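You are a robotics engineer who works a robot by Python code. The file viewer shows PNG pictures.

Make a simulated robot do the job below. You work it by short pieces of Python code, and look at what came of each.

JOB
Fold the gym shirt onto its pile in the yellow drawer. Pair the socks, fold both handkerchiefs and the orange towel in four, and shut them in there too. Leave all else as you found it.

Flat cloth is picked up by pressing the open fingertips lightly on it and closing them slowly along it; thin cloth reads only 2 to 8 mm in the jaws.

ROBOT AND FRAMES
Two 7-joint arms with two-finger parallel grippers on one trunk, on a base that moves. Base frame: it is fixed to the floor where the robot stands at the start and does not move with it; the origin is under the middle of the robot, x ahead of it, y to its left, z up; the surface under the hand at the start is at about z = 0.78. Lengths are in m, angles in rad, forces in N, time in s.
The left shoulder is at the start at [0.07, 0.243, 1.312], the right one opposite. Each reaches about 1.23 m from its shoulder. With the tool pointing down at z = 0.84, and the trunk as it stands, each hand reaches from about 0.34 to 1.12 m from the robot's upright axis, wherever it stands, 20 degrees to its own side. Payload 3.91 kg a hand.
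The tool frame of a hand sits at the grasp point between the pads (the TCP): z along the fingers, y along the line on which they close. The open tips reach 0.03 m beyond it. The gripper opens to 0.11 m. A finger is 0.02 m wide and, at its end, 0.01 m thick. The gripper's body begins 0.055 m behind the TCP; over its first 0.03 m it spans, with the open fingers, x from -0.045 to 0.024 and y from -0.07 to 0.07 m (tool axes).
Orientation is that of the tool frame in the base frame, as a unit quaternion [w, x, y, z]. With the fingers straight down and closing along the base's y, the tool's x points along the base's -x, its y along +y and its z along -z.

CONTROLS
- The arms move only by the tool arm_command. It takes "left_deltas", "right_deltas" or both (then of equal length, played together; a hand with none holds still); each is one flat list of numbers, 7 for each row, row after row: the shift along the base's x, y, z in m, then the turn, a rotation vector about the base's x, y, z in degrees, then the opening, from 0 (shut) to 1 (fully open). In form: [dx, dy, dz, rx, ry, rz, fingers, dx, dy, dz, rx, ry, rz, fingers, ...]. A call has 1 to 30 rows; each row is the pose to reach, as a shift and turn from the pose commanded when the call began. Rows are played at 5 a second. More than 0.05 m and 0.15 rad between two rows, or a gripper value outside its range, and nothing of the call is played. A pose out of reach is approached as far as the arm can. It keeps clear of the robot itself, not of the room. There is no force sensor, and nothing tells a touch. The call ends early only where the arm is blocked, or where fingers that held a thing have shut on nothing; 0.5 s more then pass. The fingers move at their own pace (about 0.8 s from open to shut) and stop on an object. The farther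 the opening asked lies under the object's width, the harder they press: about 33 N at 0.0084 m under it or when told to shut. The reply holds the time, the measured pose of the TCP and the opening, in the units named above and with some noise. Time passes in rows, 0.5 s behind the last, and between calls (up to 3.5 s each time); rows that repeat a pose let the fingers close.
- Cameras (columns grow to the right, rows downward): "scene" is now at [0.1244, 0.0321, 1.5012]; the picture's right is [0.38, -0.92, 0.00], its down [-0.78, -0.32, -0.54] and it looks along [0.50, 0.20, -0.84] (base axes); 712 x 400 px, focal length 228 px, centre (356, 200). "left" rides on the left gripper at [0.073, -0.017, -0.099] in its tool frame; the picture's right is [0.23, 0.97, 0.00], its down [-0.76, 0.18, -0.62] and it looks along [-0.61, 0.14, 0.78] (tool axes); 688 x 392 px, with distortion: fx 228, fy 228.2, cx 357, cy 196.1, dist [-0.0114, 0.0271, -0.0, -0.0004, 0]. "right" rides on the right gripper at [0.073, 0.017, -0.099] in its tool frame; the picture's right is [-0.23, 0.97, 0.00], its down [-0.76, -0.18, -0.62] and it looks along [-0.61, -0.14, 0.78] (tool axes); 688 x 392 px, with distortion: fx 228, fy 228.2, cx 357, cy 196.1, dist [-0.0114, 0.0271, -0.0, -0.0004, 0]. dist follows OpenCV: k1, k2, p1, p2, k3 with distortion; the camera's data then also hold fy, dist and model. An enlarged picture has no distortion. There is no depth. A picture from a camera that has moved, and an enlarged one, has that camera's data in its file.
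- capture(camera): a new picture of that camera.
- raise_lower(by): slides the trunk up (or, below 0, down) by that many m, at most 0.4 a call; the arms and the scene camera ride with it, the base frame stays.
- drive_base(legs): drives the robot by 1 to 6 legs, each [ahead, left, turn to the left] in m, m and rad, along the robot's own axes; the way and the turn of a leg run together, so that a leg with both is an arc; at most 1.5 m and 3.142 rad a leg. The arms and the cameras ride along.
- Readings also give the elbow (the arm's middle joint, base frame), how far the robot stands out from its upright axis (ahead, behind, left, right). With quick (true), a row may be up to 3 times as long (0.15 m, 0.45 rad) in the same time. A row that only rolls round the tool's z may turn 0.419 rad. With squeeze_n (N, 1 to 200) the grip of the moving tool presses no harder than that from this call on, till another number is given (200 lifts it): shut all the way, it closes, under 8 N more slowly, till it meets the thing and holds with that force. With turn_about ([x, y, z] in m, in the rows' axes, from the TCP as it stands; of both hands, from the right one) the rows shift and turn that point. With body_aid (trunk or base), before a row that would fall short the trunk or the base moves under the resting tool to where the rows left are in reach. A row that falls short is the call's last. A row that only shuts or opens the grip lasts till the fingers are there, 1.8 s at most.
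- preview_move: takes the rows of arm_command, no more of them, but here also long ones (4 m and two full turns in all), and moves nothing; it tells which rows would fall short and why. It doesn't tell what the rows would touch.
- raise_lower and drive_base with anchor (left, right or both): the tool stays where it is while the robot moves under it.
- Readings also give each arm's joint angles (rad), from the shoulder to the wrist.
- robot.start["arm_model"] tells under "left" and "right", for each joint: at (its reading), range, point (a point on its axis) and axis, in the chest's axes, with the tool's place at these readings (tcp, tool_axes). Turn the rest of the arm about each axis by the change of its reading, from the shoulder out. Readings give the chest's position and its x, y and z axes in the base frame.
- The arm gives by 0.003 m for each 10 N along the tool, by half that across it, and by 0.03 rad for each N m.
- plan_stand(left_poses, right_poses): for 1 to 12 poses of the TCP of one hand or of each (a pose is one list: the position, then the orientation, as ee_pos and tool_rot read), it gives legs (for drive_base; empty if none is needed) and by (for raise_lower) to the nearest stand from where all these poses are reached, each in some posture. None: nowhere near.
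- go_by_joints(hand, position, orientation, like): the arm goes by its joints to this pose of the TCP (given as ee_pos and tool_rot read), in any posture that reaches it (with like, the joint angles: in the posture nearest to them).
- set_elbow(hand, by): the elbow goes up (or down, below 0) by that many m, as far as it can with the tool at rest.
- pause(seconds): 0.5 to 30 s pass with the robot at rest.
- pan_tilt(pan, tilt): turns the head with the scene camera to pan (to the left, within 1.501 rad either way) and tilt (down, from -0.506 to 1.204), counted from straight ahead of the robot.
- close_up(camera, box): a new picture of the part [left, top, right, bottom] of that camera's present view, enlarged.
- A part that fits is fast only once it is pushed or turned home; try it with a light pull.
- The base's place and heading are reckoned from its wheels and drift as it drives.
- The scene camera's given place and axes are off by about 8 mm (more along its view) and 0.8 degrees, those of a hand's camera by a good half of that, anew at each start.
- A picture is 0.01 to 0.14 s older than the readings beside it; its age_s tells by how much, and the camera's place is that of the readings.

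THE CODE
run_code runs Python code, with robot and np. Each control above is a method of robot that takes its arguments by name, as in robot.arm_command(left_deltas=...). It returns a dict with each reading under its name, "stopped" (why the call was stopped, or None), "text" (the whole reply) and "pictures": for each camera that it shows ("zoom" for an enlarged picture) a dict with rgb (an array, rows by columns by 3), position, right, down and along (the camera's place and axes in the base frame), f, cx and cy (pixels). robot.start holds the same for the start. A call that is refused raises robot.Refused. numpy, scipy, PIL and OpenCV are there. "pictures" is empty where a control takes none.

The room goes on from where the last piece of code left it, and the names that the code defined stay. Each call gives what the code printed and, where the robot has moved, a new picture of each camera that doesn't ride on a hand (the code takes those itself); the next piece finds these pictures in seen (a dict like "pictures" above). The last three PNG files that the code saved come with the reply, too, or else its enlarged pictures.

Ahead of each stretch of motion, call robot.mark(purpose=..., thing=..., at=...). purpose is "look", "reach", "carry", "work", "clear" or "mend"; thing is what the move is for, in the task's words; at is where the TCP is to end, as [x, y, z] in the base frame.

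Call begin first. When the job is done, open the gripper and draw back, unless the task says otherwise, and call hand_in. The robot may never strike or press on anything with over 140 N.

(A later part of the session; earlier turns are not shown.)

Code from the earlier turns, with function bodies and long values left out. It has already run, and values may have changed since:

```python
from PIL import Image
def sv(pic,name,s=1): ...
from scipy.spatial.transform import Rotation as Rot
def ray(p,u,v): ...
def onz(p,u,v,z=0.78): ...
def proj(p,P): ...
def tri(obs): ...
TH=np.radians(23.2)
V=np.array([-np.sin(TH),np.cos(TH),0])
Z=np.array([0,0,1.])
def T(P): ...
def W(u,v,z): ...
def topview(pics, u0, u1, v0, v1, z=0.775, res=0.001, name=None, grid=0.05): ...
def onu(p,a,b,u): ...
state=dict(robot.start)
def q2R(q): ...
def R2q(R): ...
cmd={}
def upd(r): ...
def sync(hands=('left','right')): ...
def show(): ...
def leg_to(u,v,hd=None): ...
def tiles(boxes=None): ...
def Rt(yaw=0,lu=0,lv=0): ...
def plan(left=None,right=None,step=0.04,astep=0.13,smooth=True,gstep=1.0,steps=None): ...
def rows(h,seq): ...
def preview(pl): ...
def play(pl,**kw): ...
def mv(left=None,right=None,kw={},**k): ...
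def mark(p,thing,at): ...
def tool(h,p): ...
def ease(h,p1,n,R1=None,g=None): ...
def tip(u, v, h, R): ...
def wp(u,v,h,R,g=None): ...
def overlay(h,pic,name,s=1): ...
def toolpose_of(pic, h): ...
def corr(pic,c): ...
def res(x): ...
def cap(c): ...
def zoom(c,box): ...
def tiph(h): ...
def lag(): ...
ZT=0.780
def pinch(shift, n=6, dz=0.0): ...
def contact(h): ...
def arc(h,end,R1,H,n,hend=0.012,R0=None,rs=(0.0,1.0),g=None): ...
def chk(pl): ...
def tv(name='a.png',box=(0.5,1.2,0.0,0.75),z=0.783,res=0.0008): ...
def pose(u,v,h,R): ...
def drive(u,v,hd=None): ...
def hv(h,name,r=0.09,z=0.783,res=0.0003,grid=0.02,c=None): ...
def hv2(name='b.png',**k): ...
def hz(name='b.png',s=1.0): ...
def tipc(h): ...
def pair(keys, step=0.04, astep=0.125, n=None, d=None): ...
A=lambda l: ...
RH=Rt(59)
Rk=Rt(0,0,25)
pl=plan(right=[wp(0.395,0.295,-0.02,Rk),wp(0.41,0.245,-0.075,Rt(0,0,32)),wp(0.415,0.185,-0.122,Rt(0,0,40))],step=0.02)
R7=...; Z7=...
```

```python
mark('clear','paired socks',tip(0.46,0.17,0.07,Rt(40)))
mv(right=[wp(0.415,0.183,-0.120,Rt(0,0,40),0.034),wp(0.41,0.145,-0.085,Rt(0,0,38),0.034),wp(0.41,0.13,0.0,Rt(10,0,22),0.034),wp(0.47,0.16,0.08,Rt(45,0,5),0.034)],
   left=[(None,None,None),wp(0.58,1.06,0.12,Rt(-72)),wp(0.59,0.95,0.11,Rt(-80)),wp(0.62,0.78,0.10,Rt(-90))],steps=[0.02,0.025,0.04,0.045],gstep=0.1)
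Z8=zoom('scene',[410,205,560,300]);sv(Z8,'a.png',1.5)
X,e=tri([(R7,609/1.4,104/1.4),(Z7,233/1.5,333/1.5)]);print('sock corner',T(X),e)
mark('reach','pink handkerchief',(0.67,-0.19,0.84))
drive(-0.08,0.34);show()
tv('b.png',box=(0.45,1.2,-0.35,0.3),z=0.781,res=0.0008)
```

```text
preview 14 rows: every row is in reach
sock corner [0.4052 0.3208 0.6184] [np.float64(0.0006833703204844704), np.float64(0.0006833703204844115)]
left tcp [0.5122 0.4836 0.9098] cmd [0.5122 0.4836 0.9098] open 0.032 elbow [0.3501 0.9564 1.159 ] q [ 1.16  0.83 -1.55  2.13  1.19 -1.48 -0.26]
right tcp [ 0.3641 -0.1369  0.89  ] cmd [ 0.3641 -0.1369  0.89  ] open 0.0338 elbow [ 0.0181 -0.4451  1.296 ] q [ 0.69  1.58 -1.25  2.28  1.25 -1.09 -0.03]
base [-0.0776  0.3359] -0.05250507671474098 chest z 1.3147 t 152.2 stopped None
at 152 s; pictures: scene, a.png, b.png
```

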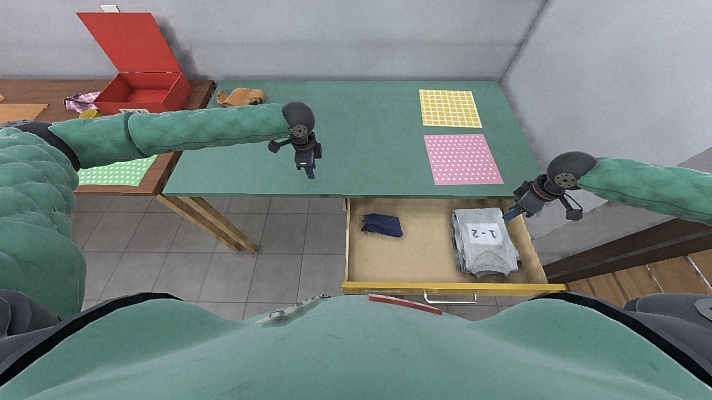

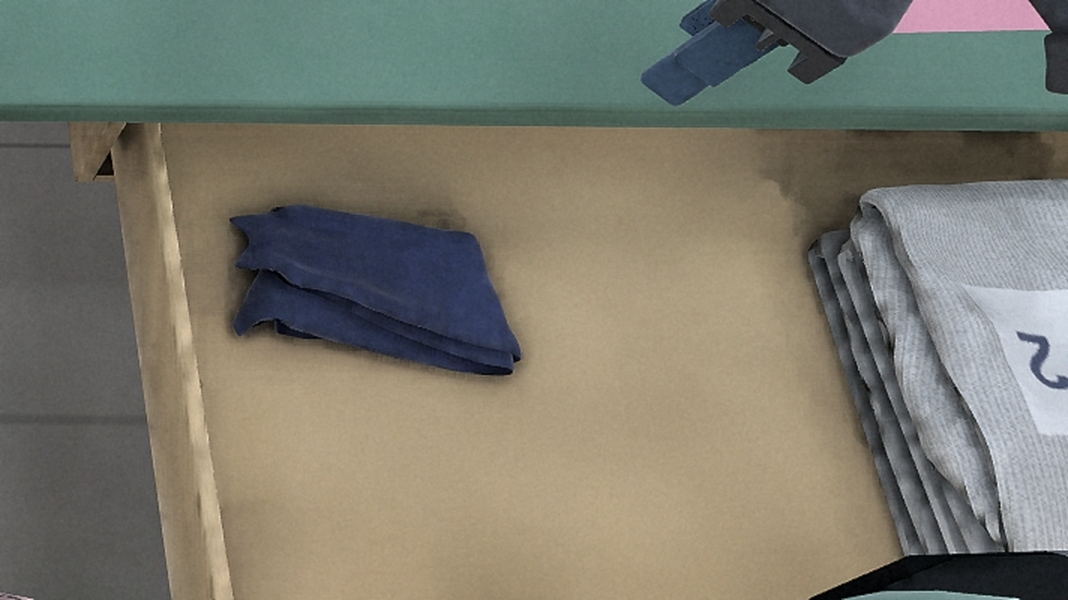

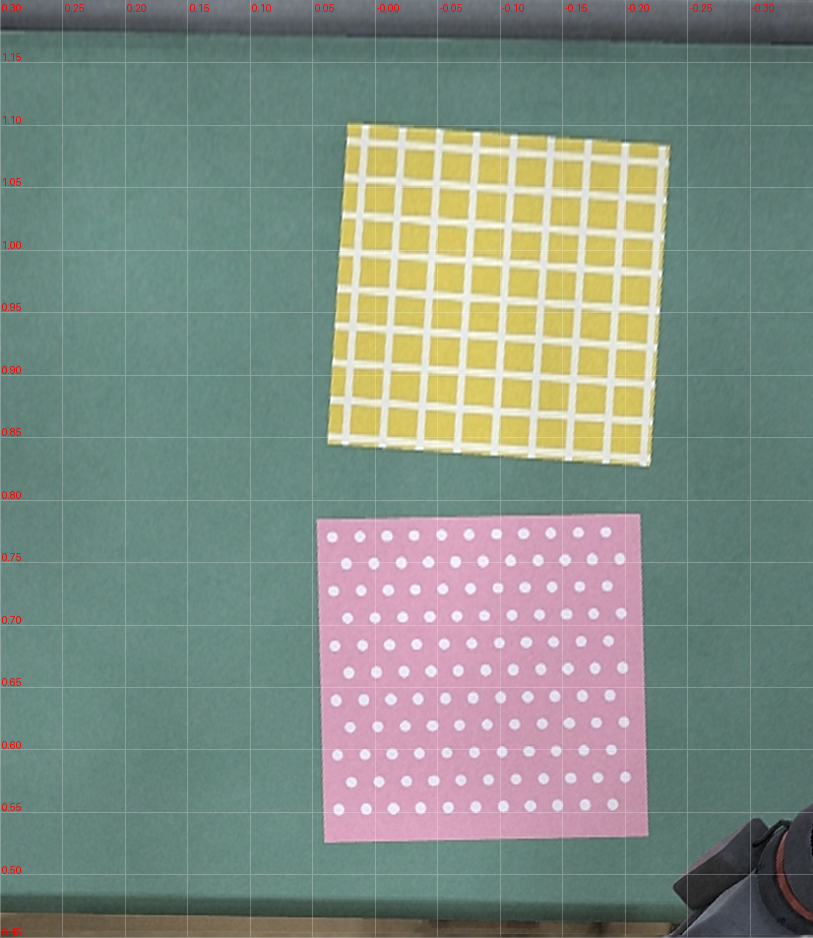

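```python
RL=Rt(-89);RR=Rt(91)
pl=plan(left=[wp(0.62,0.2,0.08,RL,0.036),wp(0.656,0.026,0.03,RL,0.036)],right=[wp(0.55,-0.175,0.07,Rt(75),0.036),wp(0.660,-0.196,0.03,RR,0.036)],step=0.045)
if chk(pl):
    mark('reach','pink handkerchief',tip(0.66,-0.196,0.03,RR));play(pl);show();lag()
    hv2('b.png',z=0.781,r=0.15,res=0.0005)
```

```text
left max step 0.04560406981561261 0.0028282412673796193
right max step 0.02957062311281181 0.07781844867152261
preview 11 rows: every row is in reach
left tcp [0.6559 0.0254 0.8393] cmd [0.656 0.026 0.84 ] open 0.035 elbow [0.482  0.4951 1.102 ] q [ 1.16 -0.09 -1.56  1.18  1.17 -1.46 -0.26]
right tcp [ 0.6607 -0.195   0.8397] cmd [ 0.66  -0.196  0.84 ] open 0.0368 elbow [ 0.2067 -0.3758  1.157 ] q [ 0.9   1.12 -1.19  1.61  1.27 -1.34 -1.12]
base [-0.0775  0.3362] -0.05250507671474098 chest z 1.3153 t 155.5 stopped None
left tip z 0.8093 lag [-0.0712 -0.6477 -0.7   ] open 0.035
right tip z 0.8097 lag [ 0.6898  0.9543 -0.3   ] open 0.0368
at 156 s; pictures: scene, b.png
```

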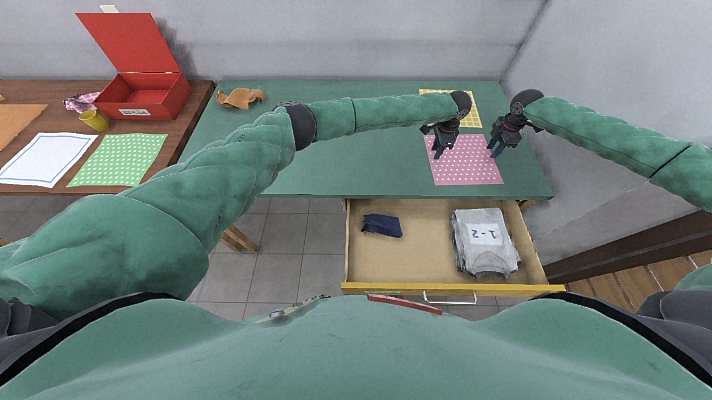

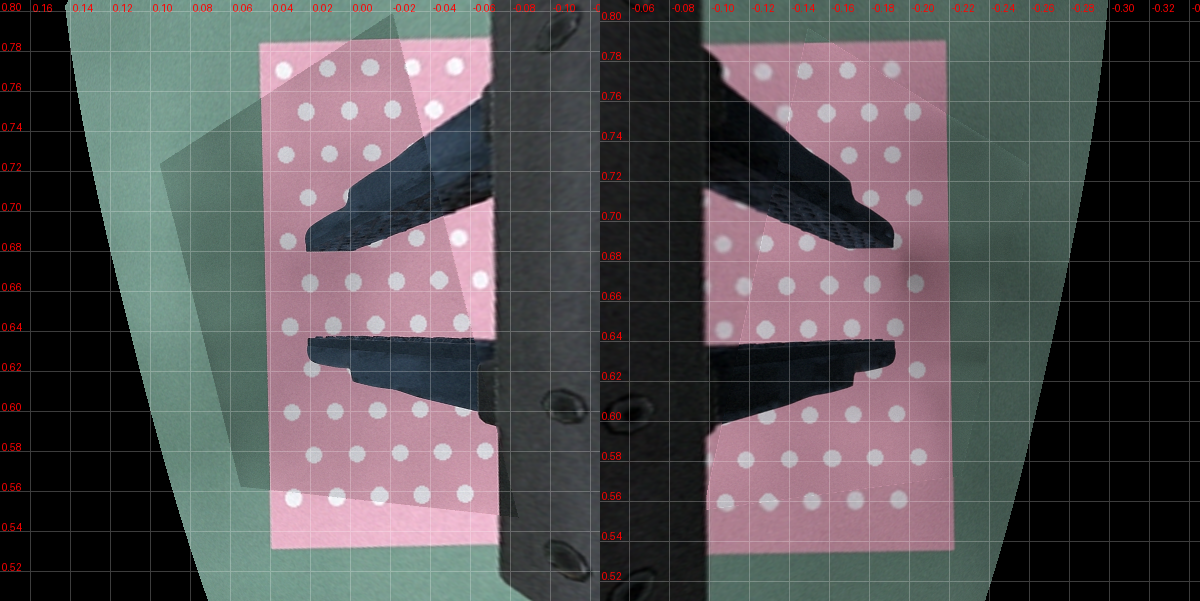

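```python
mark('reach','pink handkerchief',tip(0.662,-0.202,0,RR))
mv(left=[wp(0.658,0.0255,0.008,RL),wp(0.658,0.0255,-0.0002,RL)],right=[wp(0.662,-0.202,0.008,RR),wp(0.662,-0.202,-0.0002,RR)],steps=[0.015,0.005]);lag()
mark('work','pinch the pink handkerchief',tip(0.662,-0.202,0,RR))
pinch({'left':(0,0),'right':(0,0)},n=6);lag();hz('b.png');hv2('a.png',z=0.781,r=0.15,res=0.0005)
```

```text
preview 4 rows: every row is in reach
left tip z 0.7814 lag [-0.0229 -1.4608  1.6   ] open 0.035
right tip z 0.7810 lag [0.1997 1.0849 1.2   ] open 0.0339
left tip z 0.7814 lag [ 0.069  -1.5002  1.6   ] open 0.0017
right tip z 0.7809 lag [0.2522 0.9536 1.2   ] open 0.0017
at 160 s; pictures: scene, b.png, a.png
```

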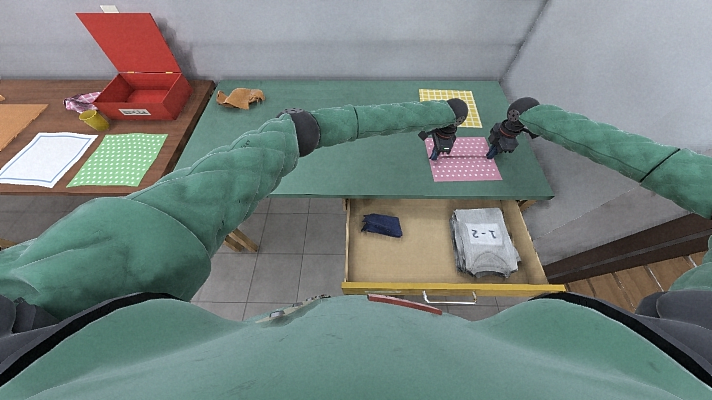

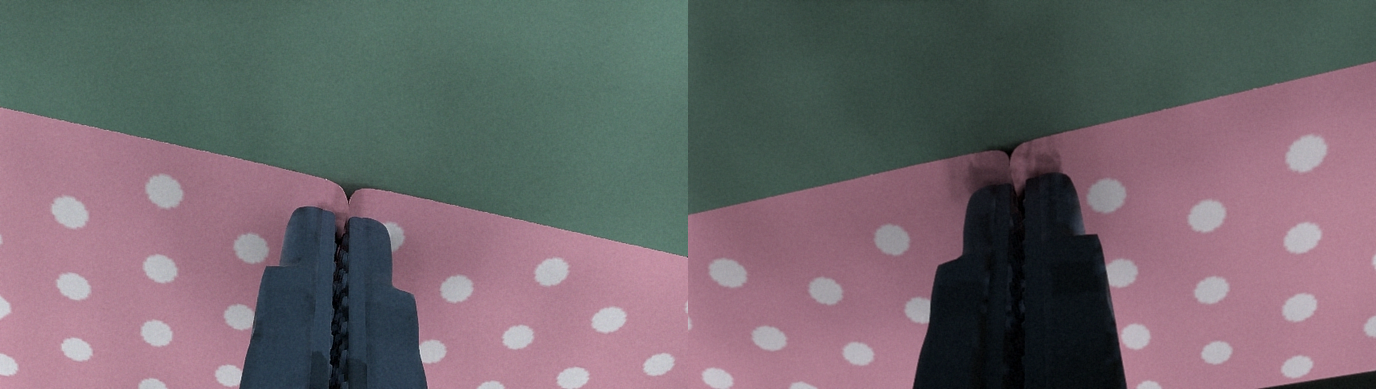

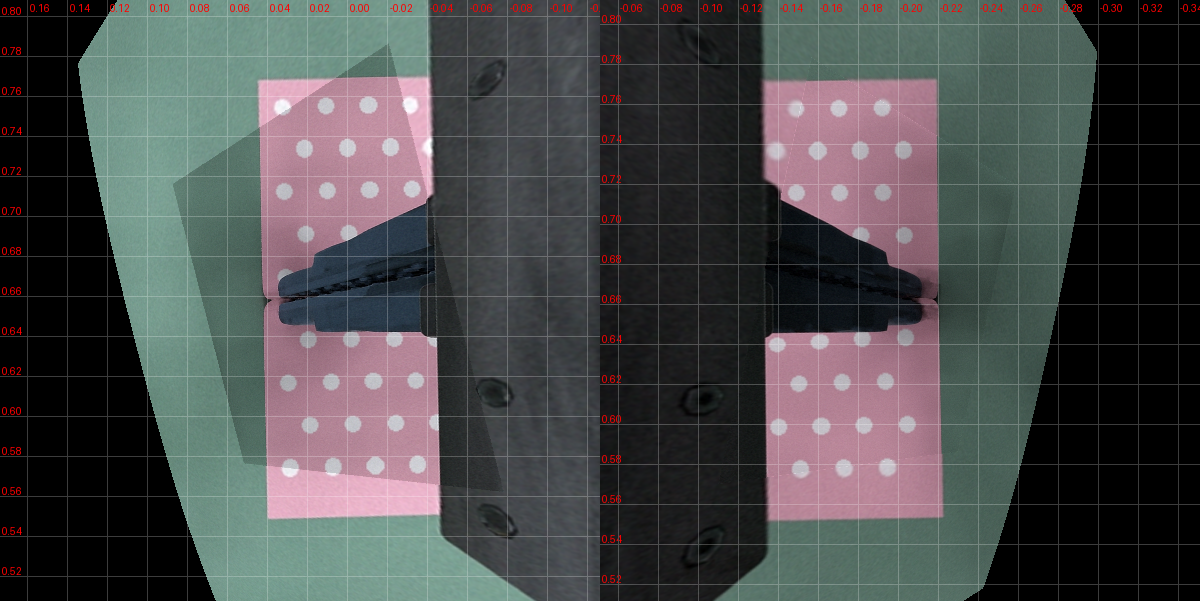

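```python
A=lambda l,o=0:(Rt(-90,l,-o),Rt(90,l,o))
pl=pair([(0.66,-0.085,0.07,-89,*A(0)),(0.67,-0.03,0.135,-89,*A(3)),(0.77,0.28,0.13,-90,*A(10))],step=0.038)
if chk(pl):
    mark('work','fold the pink handkerchief in half',(0.77,0.17,0.94));play(pl);show();lag()
    sv(zoom('scene',[300,80,450,170]),'a.png',1.5);Image.fromarray(np.hstack([cap('left')['rgb'],cap('right')['rgb']])).save('c.png')
```

```text
left max step 0.04271868841956241 0.022337081534434956
right max step 0.04248193555367257 0.022337081534434963
preview 15 rows: every row is in reach
left tcp [0.7642 0.3938 0.9393] cmd [0.7648 0.3938 0.9395] open 0.0017 elbow [0.4587 0.8163 1.1739] q [ 1.28  0.52 -1.5   1.6   1.15 -1.42 -0.47]
right tcp [0.764  0.1674 0.9399] cmd [0.7648 0.1662 0.9395] open 0.0017 elbow [ 0.3912 -0.2068  1.111 ] q [ 1.08  0.66 -1.22  1.66  1.05 -1.52 -0.66]
base [-0.0775  0.3363] 0.06208648231142377 chest z 1.3148 t 164.0 stopped None
left tip z 0.9091 lag [-0.5643  0.0147 -0.2442] open 0.0017
right tip z 0.9097 lag [-0.78    1.1251  0.3558] open 0.0017
at 164 s; pictures: scene, a.png, c.png
```

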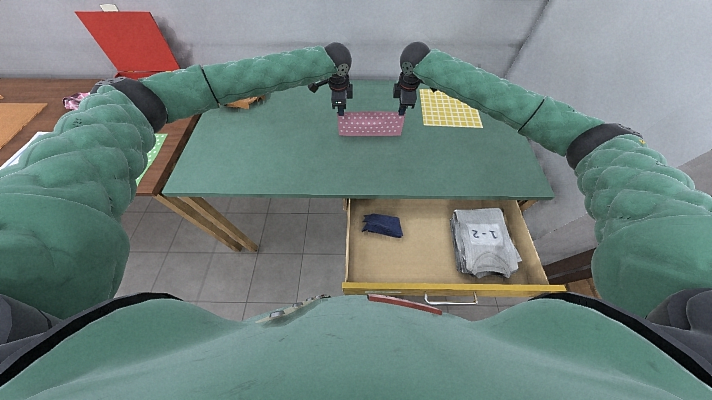

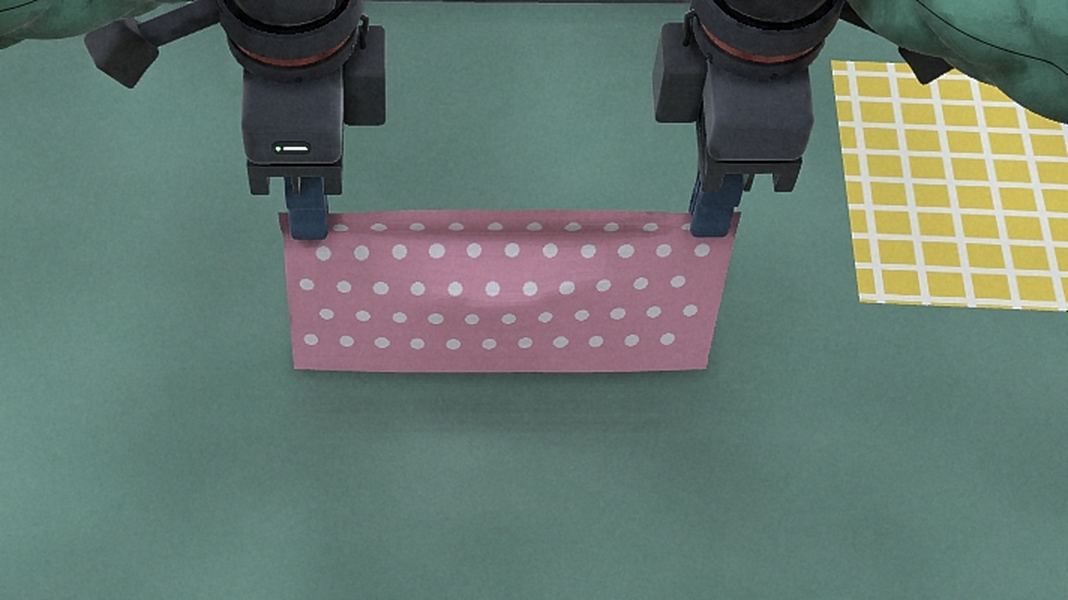

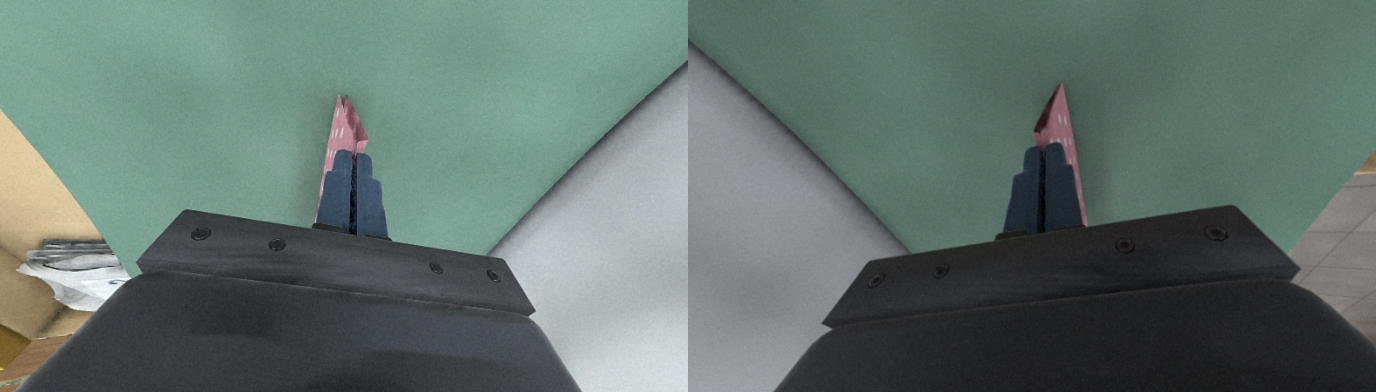

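```python
pl=pair([(0.75,0.28,0.107,-90,*A(14)),(0.72,0.28,0.09,-90,*A(20)),(0.672,0.28,0.05,-90,*A(30)),(0.622,0.28,0.012,-90,*A(40))],step=0.02)
if chk(pl):
    mark('work','fold the pink handkerchief in half',(0.60,0.17,0.815));play(pl);lag()
    a,b=tipc('left'),tipc('right')
    mark('clear','pink handkerchief',(0.58,0.17,0.87))
    mv(left=[wp(a[0]+0.004,a[1],0.017,Rt(-90,40),0.018),wp(a[0]-0.03,a[1],0.035,Rt(-90,36),0.022),wp(a[0]-0.035,a[1],0.075,Rt(-80,20),0.03)],
       right=[wp(b[0]+0.004,b[1],0.017,Rt(90,40),0.018),wp(b[0]-0.03,b[1],0.035,Rt(90,36),0.022),wp(b[0]-0.02,b[1],0.075,Rt(100,20),0.03)],steps=[0.02,0.02,0.035],gstep=0.08)
    show();tv('a.png',box=(0.5,0.85,0.05,0.5),z=0.782,res=0.0005);hv2('b.png',z=0.782,r=0.15,res=0.0005)
```

```text
left max step 0.020589557725187366 0.05664348632876288
right max step 0.020589557725187346 0.05664348632876287
preview 12 rows: every row is in reach
left tip z 0.7900 lag [-0.7324 -0.2964  0.4187] open 0.0017
right tip z 0.7901 lag [-0.5804  0.6564  0.6187] open 0.0017
preview 7 rows: every row is in reach
left tcp [0.5776 0.3891 0.8831] cmd [0.5774 0.3899 0.8834] open 0.0304 elbow [0.397  0.8754 1.107 ] q [ 1.1   0.64 -1.55  2.05  0.76 -1.46  0.05]
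right tcp [0.5916 0.1634 0.8837] cmd [0.5924 0.1623 0.8834] open 0.0305 elbow [ 0.3027 -0.2864  1.089 ] q [ 0.93  0.85 -1.32  2.08  0.76 -1.42 -0.54]
base [-0.0775  0.3362] -0.05250507671474098 chest z 1.3146 t 169.7 stopped None
at 170 s; pictures: scene, a.png, b.png
```

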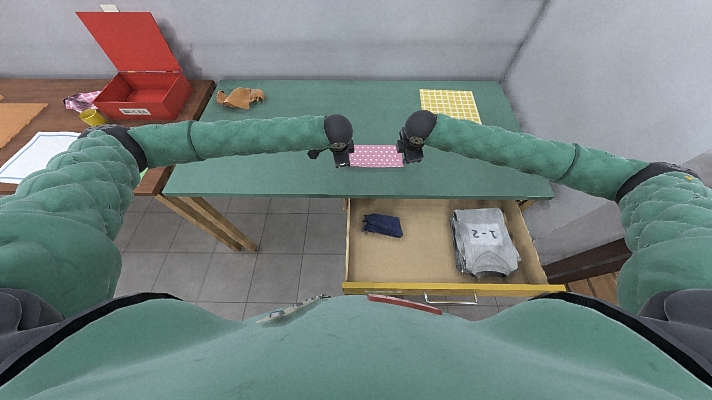

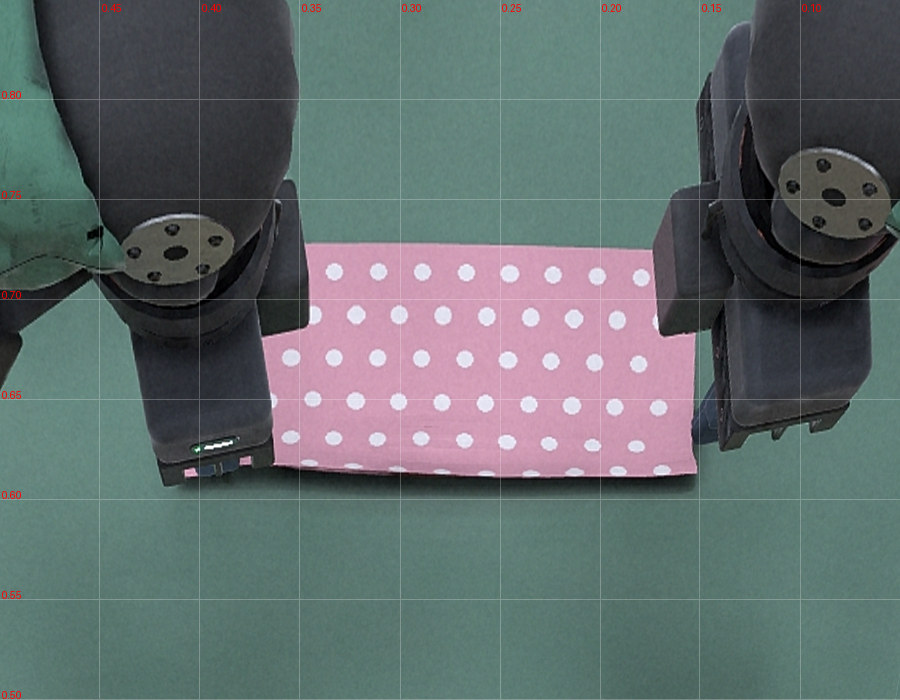

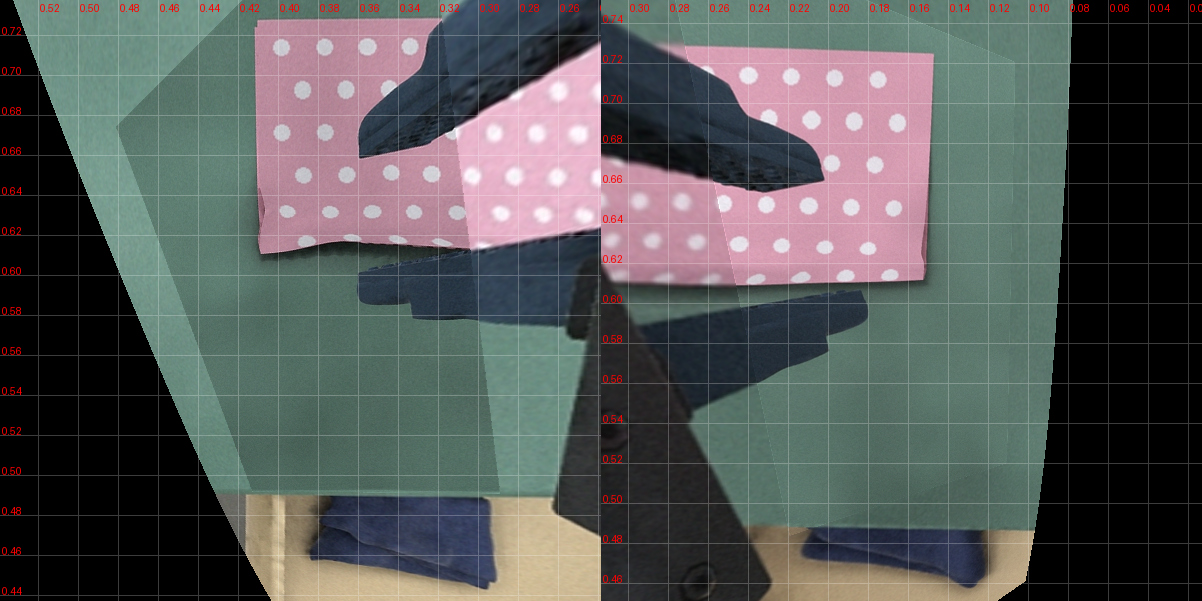

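```python
RN=Rt(0,12);RF=Rt(180,-12)
pl=plan(left=[wp(0.58,0.36,0.07,Rt(-40,16),0.036),wp(0.615,0.281,0.025,RN,0.04)],right=[wp(0.70,0.19,0.07,Rt(140,4),0.036),wp(0.721,0.279,0.025,RF,0.04)],astep=0.14)
if chk(pl):
    mark('reach','pink handkerchief',tip(0.721,0.279,0.025,RF));play(pl);show();lag()
    hv2('b.png',z=0.782,r=0.15,res=0.0005);sv(zoom('scene',[300,80,450,180]),'a.png',1.3)
```

```text
left max step 0.022440445709454297 0.12754025804052316
right max step 0.027365654955862344 0.1363239436863836
preview 11 rows: every row is in reach
left tcp [0.6178 0.2811 0.8361] cmd [0.6185 0.281  0.8364] open 0.0404 elbow [0.3863 0.744  0.98  ] q [ 0.85  0.37 -1.25  1.77  0.72 -1.63  1.23]
right tcp [0.717  0.2796 0.8366] cmd [0.7175 0.279  0.8364] open 0.0405 elbow [ 0.4478 -0.1103  1.109 ] q [ 1.14  0.46 -1.47  1.44  1.37 -1.54 -2.17]
base [-0.0775  0.3362] -0.05250507671474098 chest z 1.3149 t 173.1 stopped None
left tip z 0.8047 lag [-0.7667  0.0594 -0.3235] open 0.0404
right tip z 0.8052 lag [-0.4108  0.6388  0.1765] open 0.0405
at 173 s; pictures: scene, b.png, a.png
```

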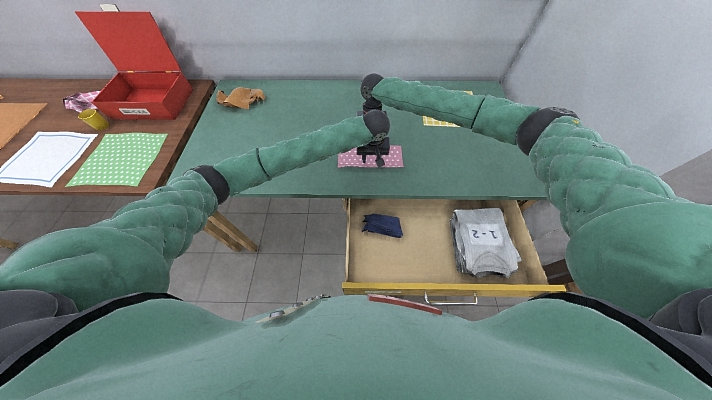

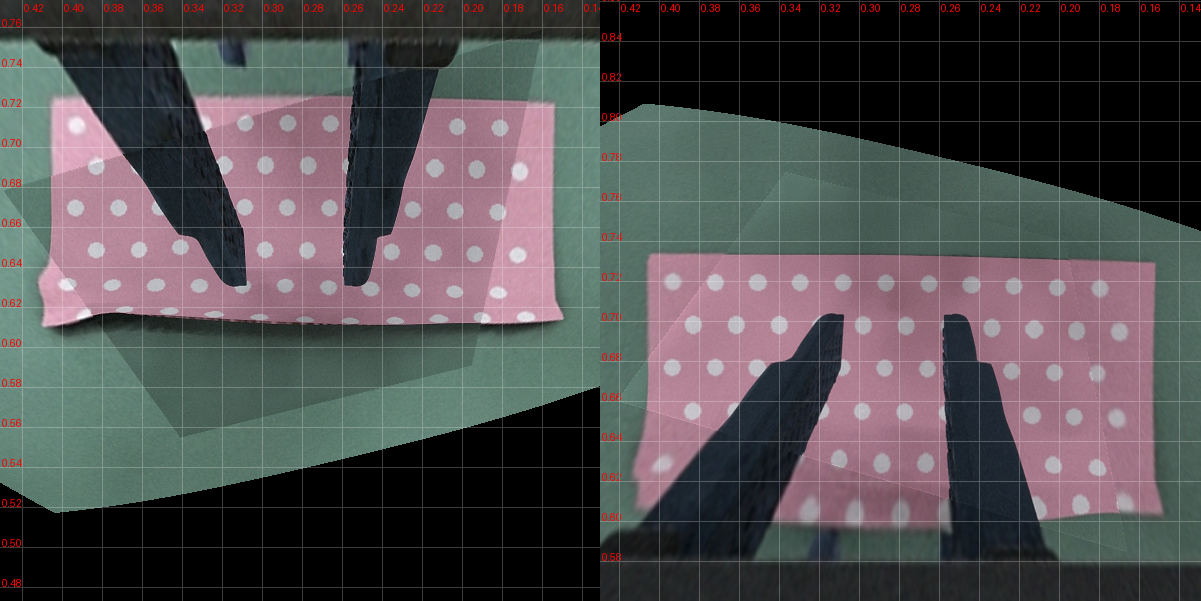

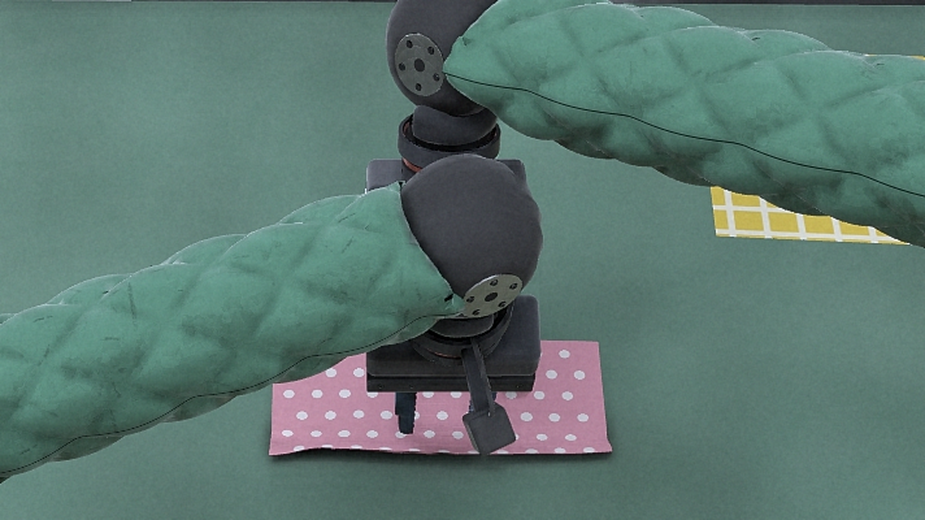

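```python
mark('reach','pink handkerchief',tip(0.722,0.279,0,RF))
mv(left=[wp(0.615,0.280,0.008,RN),wp(0.615,0.280,0.0003,RN)],right=[wp(0.722,0.278,0.008,RF),wp(0.722,0.278,0.0003,RF)],steps=[0.012,0.005]);lag()
mark('work','pinch the pink handkerchief',tip(0.722,0.279,0,RF))
pinch({'left':(0,0),'right':(0,0)},n=6);lag();hz('b.png');sv(zoom('scene',[320,120,420,180]),'a.png',1.3)
```

```text
preview 3 rows: every row is in reach
left tip z 0.7816 lag [ 0.0211 -0.1487  1.2765] open 0.0404
right tip z 0.7813 lag [-0.6361  0.654   0.9765] open 0.0405
left tip z 0.7816 lag [ 0.4413 -0.4376  1.2765] open 0.002
right tip z 0.7812 lag [-0.518   0.9297  0.8765] open 0.0017
at 176 s; pictures: scene, b.png, a.png
```

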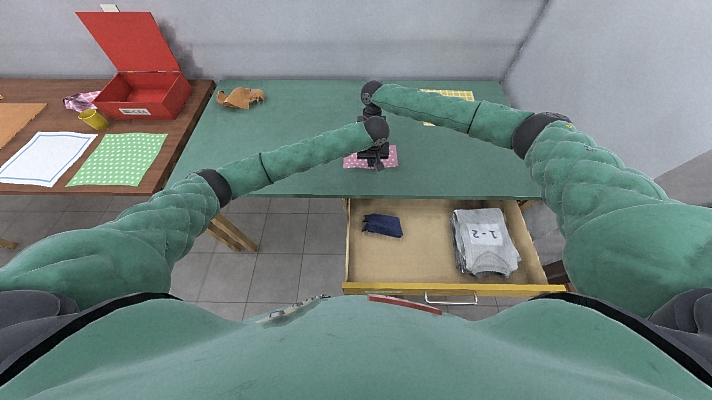

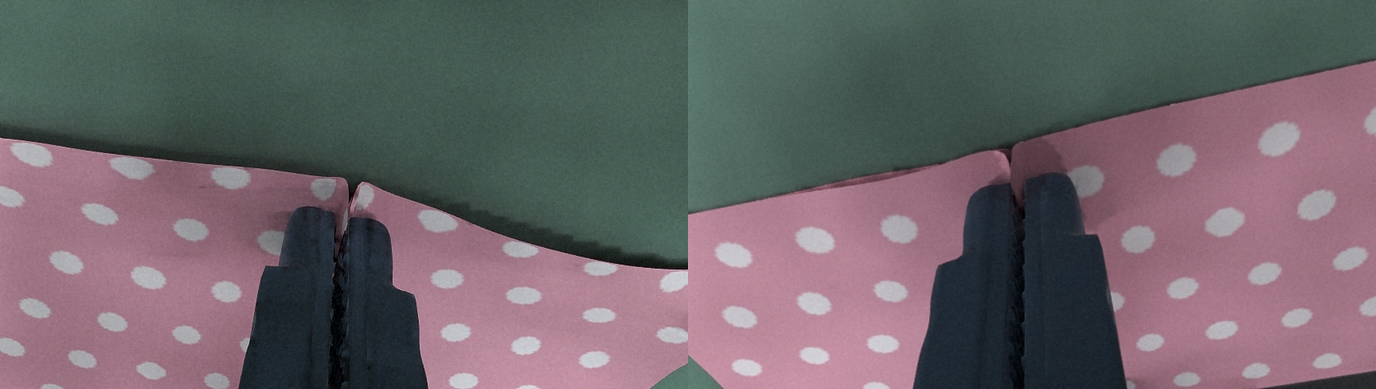

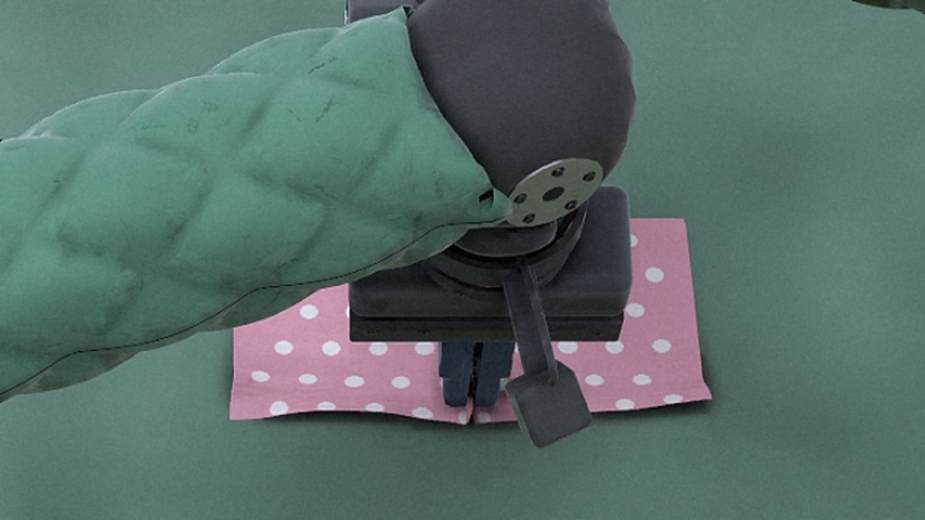

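```python
tv('b.png',box=(0.15,0.55,-0.3,0.42),z=0.622,res=0.0007)
def G(phi,l=0): return Rot.from_rotvec(np.radians(-l*V))*Rot.from_rotvec([0,0,np.radians(phi)])
def K(u,v,h,phi,l=0): return (u,v,h,phi,G(phi,l)*RN,G(phi,l)*RF)
pl=pair([K(0.668,0.279,0.07,0),K(0.65,0.26,0.135,-12),K(0.48,0.09,0.135,-85,8),K(0.445,0.062,0.09,-90,10),K(0.455,0.06,-0.03,-90,12)],step=0.035)
if chk(pl):
    mark('carry','folded pink handkerchief',(0.455,0.02,0.78));play(pl);show();lag()
    sv(zoom('scene',[360,160,520,260]),'a.png',1.5);Image.fromarray(np.hstack([cap('left')['rgb'],cap('right')['rgb']])).save('c.png')
```

```text
left max step 0.03856756252099021 0.12150153948710327
right max step 0.04021309669935508 0.12150153948710334
preview 22 rows: every row is in reach
left tcp [0.4488 0.1097 0.7794] cmd [0.4489 0.11   0.7787] open 0.0019 elbow [0.4249 0.6513 0.998 ] q [ 0.95  0.2  -1.65  1.83  0.7  -1.35  0.11]
right tcp [0.4485 0.0102 0.779 ] cmd [0.4489 0.01   0.7787] open 0.0017 elbow [ 0.1351 -0.4006  1.154 ] q [ 0.7   1.23 -1.38  2.15  0.89 -0.94 -0.55]
base [-0.0775  0.3362] -0.05250507671474098 chest z 1.3157 t 181.6 stopped None
left tip z 0.7478 lag [-0.104  -0.2981  0.6968] open 0.0019
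right tip z 0.7475 lag [-0.3953  0.2113  0.2968] open 0.0017
at 182 s; pictures: scene, b.png, a.png, c.png
```

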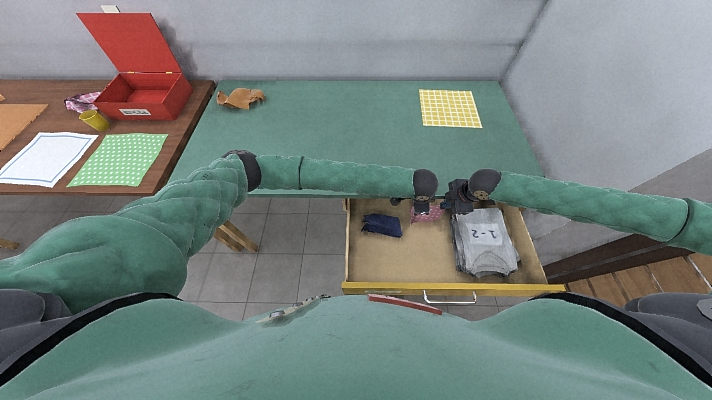

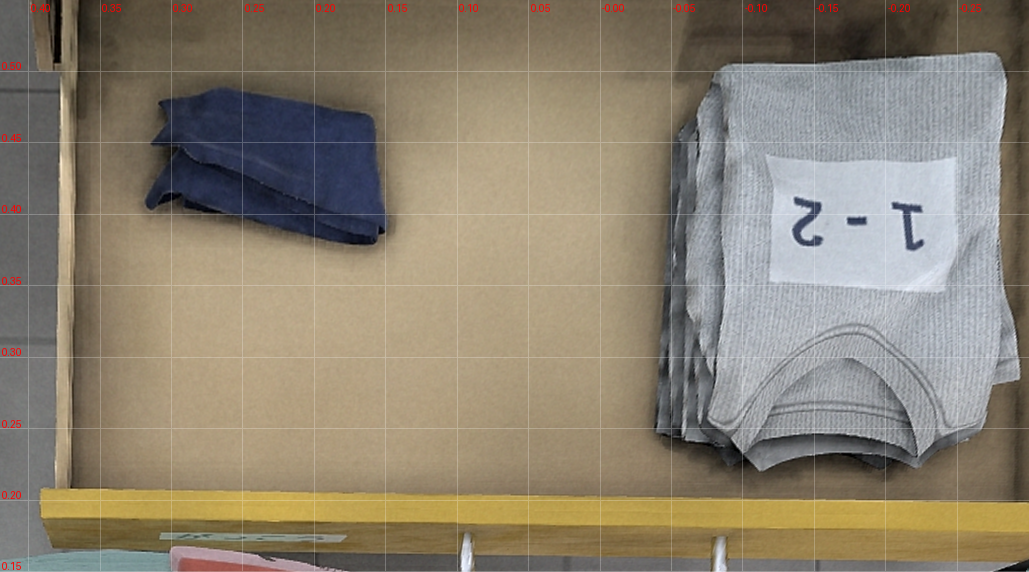

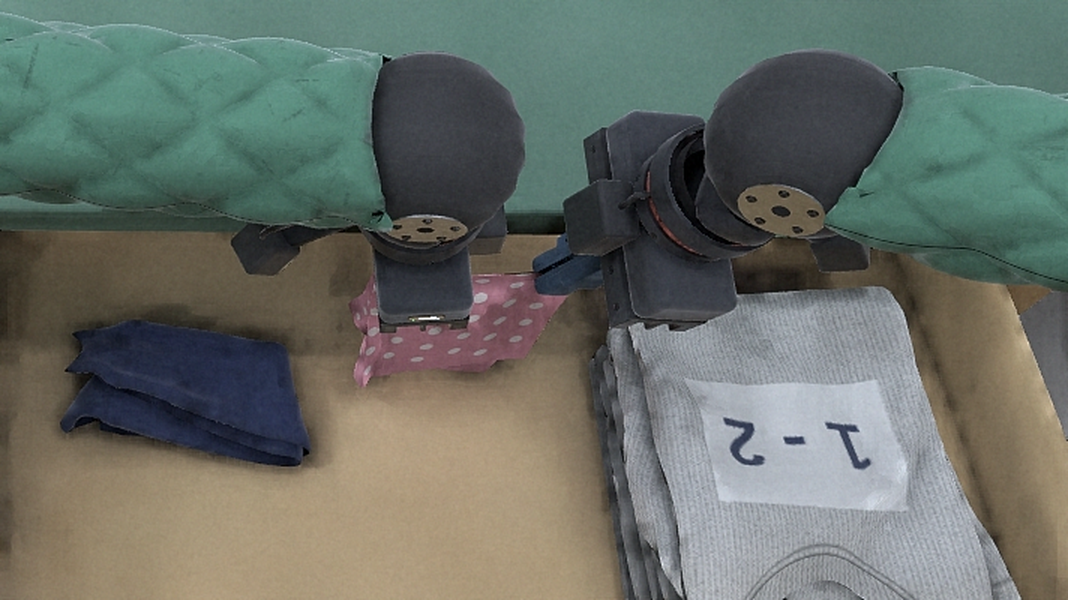

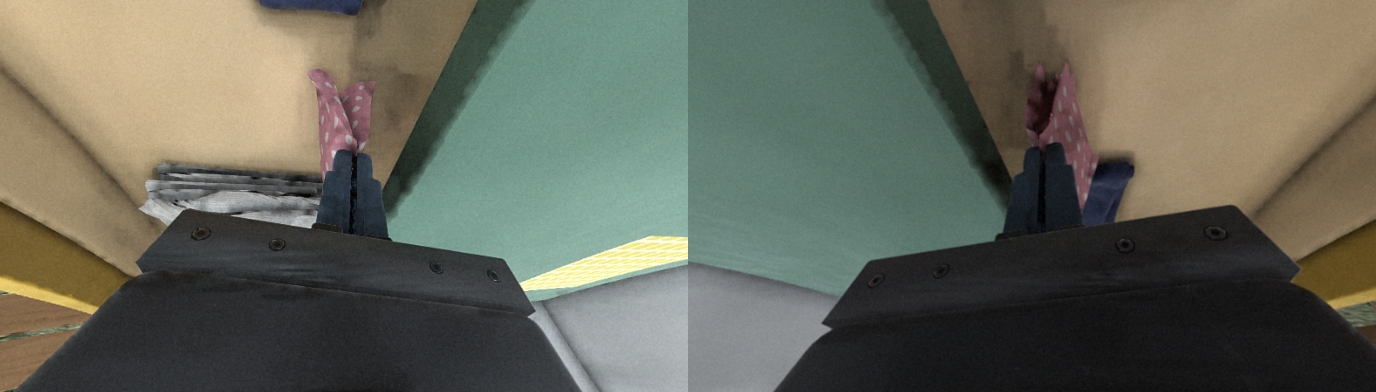

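```python
pl=pair([K(0.445,0.058,-0.055,-90,14),K(0.415,0.057,-0.073,-90,18),K(0.373,0.056,-0.11,-90,23),K(0.338,0.056,-0.143,-90,27)],step=0.018)
if chk(pl):
    mark('carry','folded pink handkerchief',(0.325,0.01,0.665));play(pl);lag()
    Image.fromarray(np.hstack([cap('left')['rgb'],cap('right')['rgb']])).save('c.png')
    def tp(u,v,h,R,g=None): return (tuple(T(W(u,v,ZT+h)-0.03*R.apply([0,0,1]))),R,g)
    a,b=tipc('left'),tipc('right');Ra,Rb=cmd['left'][1],cmd['right'][1]
    mark('clear','pink handkerchief',(0.40,0.0,0.90))
    pl=plan(left=[tp(a[0],a[1],a[2]+0.003,Ra,0.02),tp(a[0]-0.025,a[1]+0.005,a[2]+0.025,Ra,0.024),tp(0.32,0.14,-0.04,G(-90,15)*RN,0.03),tp(0.44,0.22,0.07,Rt(-90,8,-5),0.036)],
       right=[tp(b[0],b[1],b[2]+0.003,Rb,0.02),tp(b[0]-0.025,b[1]-0.005,b[2]+0.025,Rb,0.024),tp(0.32,0.0,-0.04,G(-90,15)*RF,0.03),tp(0.44,0.0,0.07,Rt(90,8,5),0.036)],steps=[0.02,0.02,0.035,0.045],gstep=0.08)
    if chk(pl): play(pl)
    show();tv('a.png',box=(0.15,0.55,-0.3,0.42),z=0.622,res=0.0007);hv2('b.png',z=0.622,r=0.15,res=0.0005,c=(0.38,0.06))
```

```text
left max step 0.01773964079394562 0.032479001966688646
right max step 0.017739640793945584 0.032479001966688736
preview 12 rows: every row is in reach
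left tip z 0.6334 lag [-1.2282 -0.1292 -0.0461] open 0.0019
right tip z 0.6338 lag [-0.6791  0.5641  0.3539] open 0.0017
left max step 0.048141629396441725 0.07279351520166984
right max step 0.044504935430263515 0.0727935152016698
preview 12 rows: every row is in reach
left tcp [0.4355 0.2221 0.8801] cmd [0.4358 0.2226 0.8796] open 0.0349 elbow [0.4349 0.7406 1.046 ] q [ 1.03  0.37 -1.56  2.09  0.88 -1.58  0.12]
right tcp [ 0.4351 -0.0022  0.8799] cmd [ 0.4358 -0.0026  0.8796] open 0.0361 elbow [ 0.1229 -0.4139  1.187 ] q [ 0.75  1.29 -1.25  2.3   1.01 -1.22 -0.52]
base [-0.0775  0.3362] 0.06208648231142377 chest z 1.3145 t 189.0 stopped None
at 189 s; pictures: scene, c.png, a.png, b.png
```

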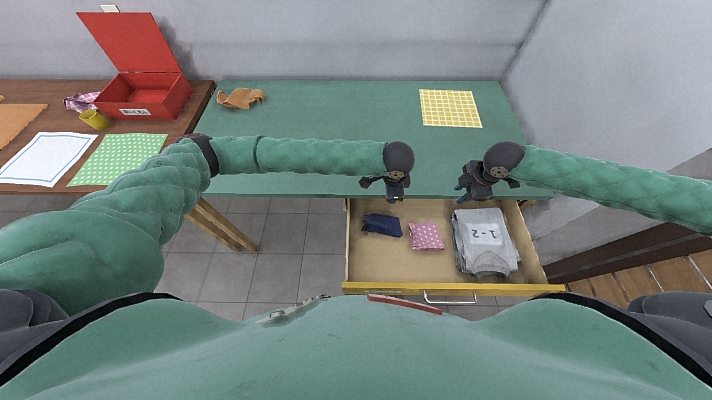

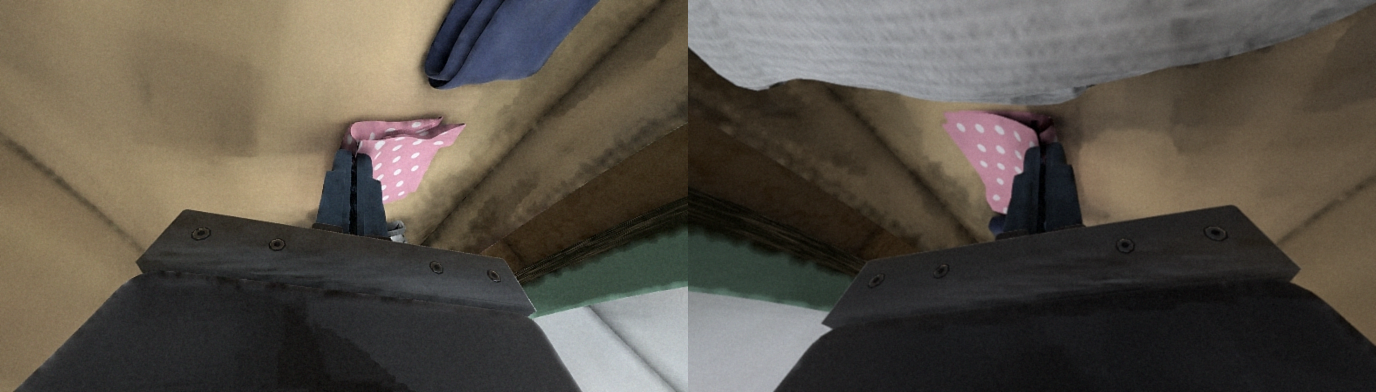

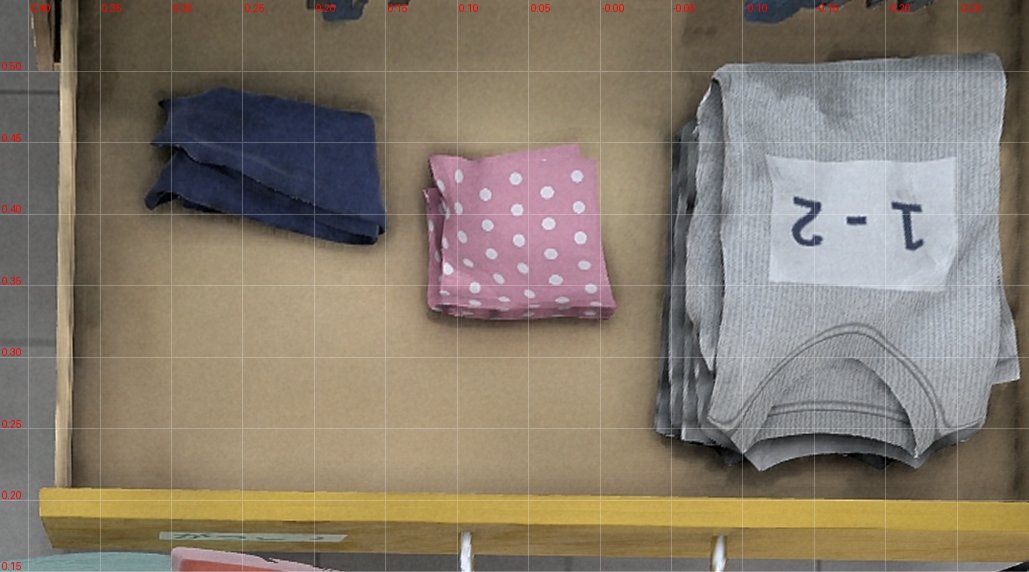

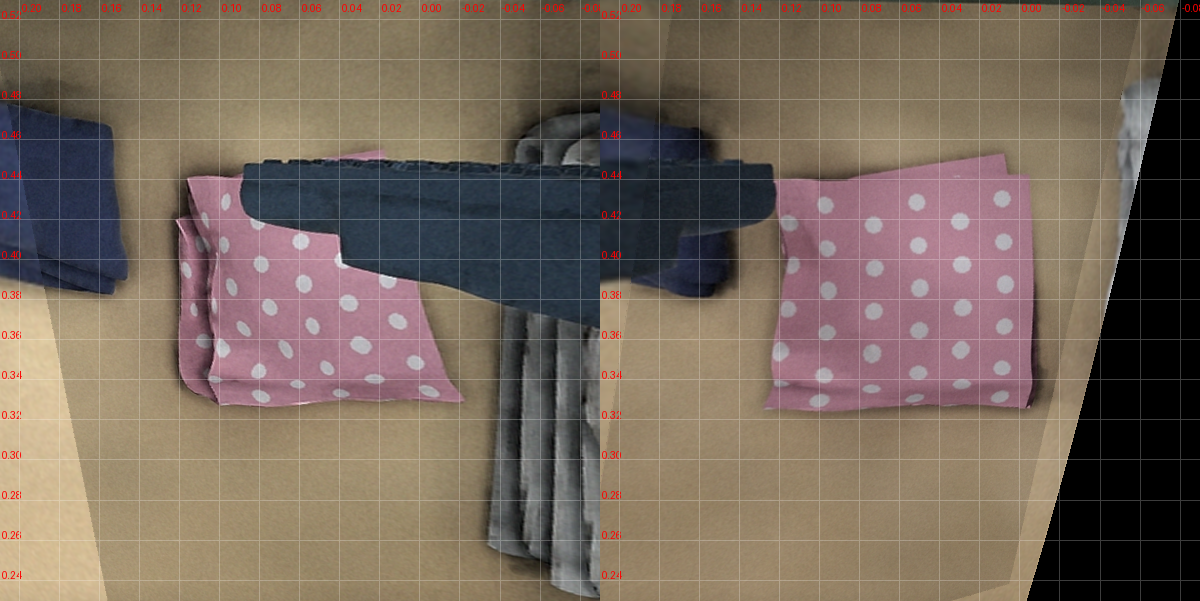

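```python
def wallclear(pl,base=None):
    x,y,hd=state['robot x, y, heading'] if base is None else base
    sh=np.array([x+0.07*np.cos(hd)+0.243*np.sin(hd),y+0.07*np.sin(hd)-0.243*np.cos(hd),state['chest position'][2]]);sh=T(sh);res=[]
    for p,R,_ in pl['right']:
        w=T(p-0.19*R.apply([0,0,1]));d=np.linalg.norm(w-sh);a=(0.545**2-0.505**2+d*d)/(2*d);r=np.sqrt(max(0,0.545**2-a*a));e=(w-sh)/d
        o=np.cross(e,Z);o/=np.linalg.norm(o);el=sh+a*e+r*o
        def dist(q): return np.hypot(max(0,0.385-q[0]),max(0,q[1]+0.425))
        res.append(min(dist(el)-0.06,min(dist(el+(w-el)*s) for s in np.linspace(0,1,11))-0.048))
    return np.round(res,3)
mark('reach','yellow handkerchief',(0.96,-0.2,0.84))
drive(0.075,0.36,TH-np.radians(15));show()
YZ=tv('b.png',box=(0.7,1.2,-0.35,0.2),z=0.781,res=0.0006)
```

```text
left tcp [0.5398 0.1163 0.8801] cmd [0.5398 0.1163 0.8801] open 0.0349 elbow [0.6734 0.6166 1.046 ] q [ 1.03  0.37 -1.56  2.09  0.88 -1.58  0.12]
right tcp [ 0.4808 -0.1002  0.8794] cmd [ 0.4808 -0.1002  0.8794] open 0.0361 elbow [ 0.0716 -0.4169  1.186 ] q [ 0.75  1.29 -1.25  2.3   1.01 -1.22 -0.52]
base [0.0734 0.36  ] -14.892111970603063 chest z 1.3145 t 191.2 stopped None
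at 191 s; pictures: scene, b.png
```

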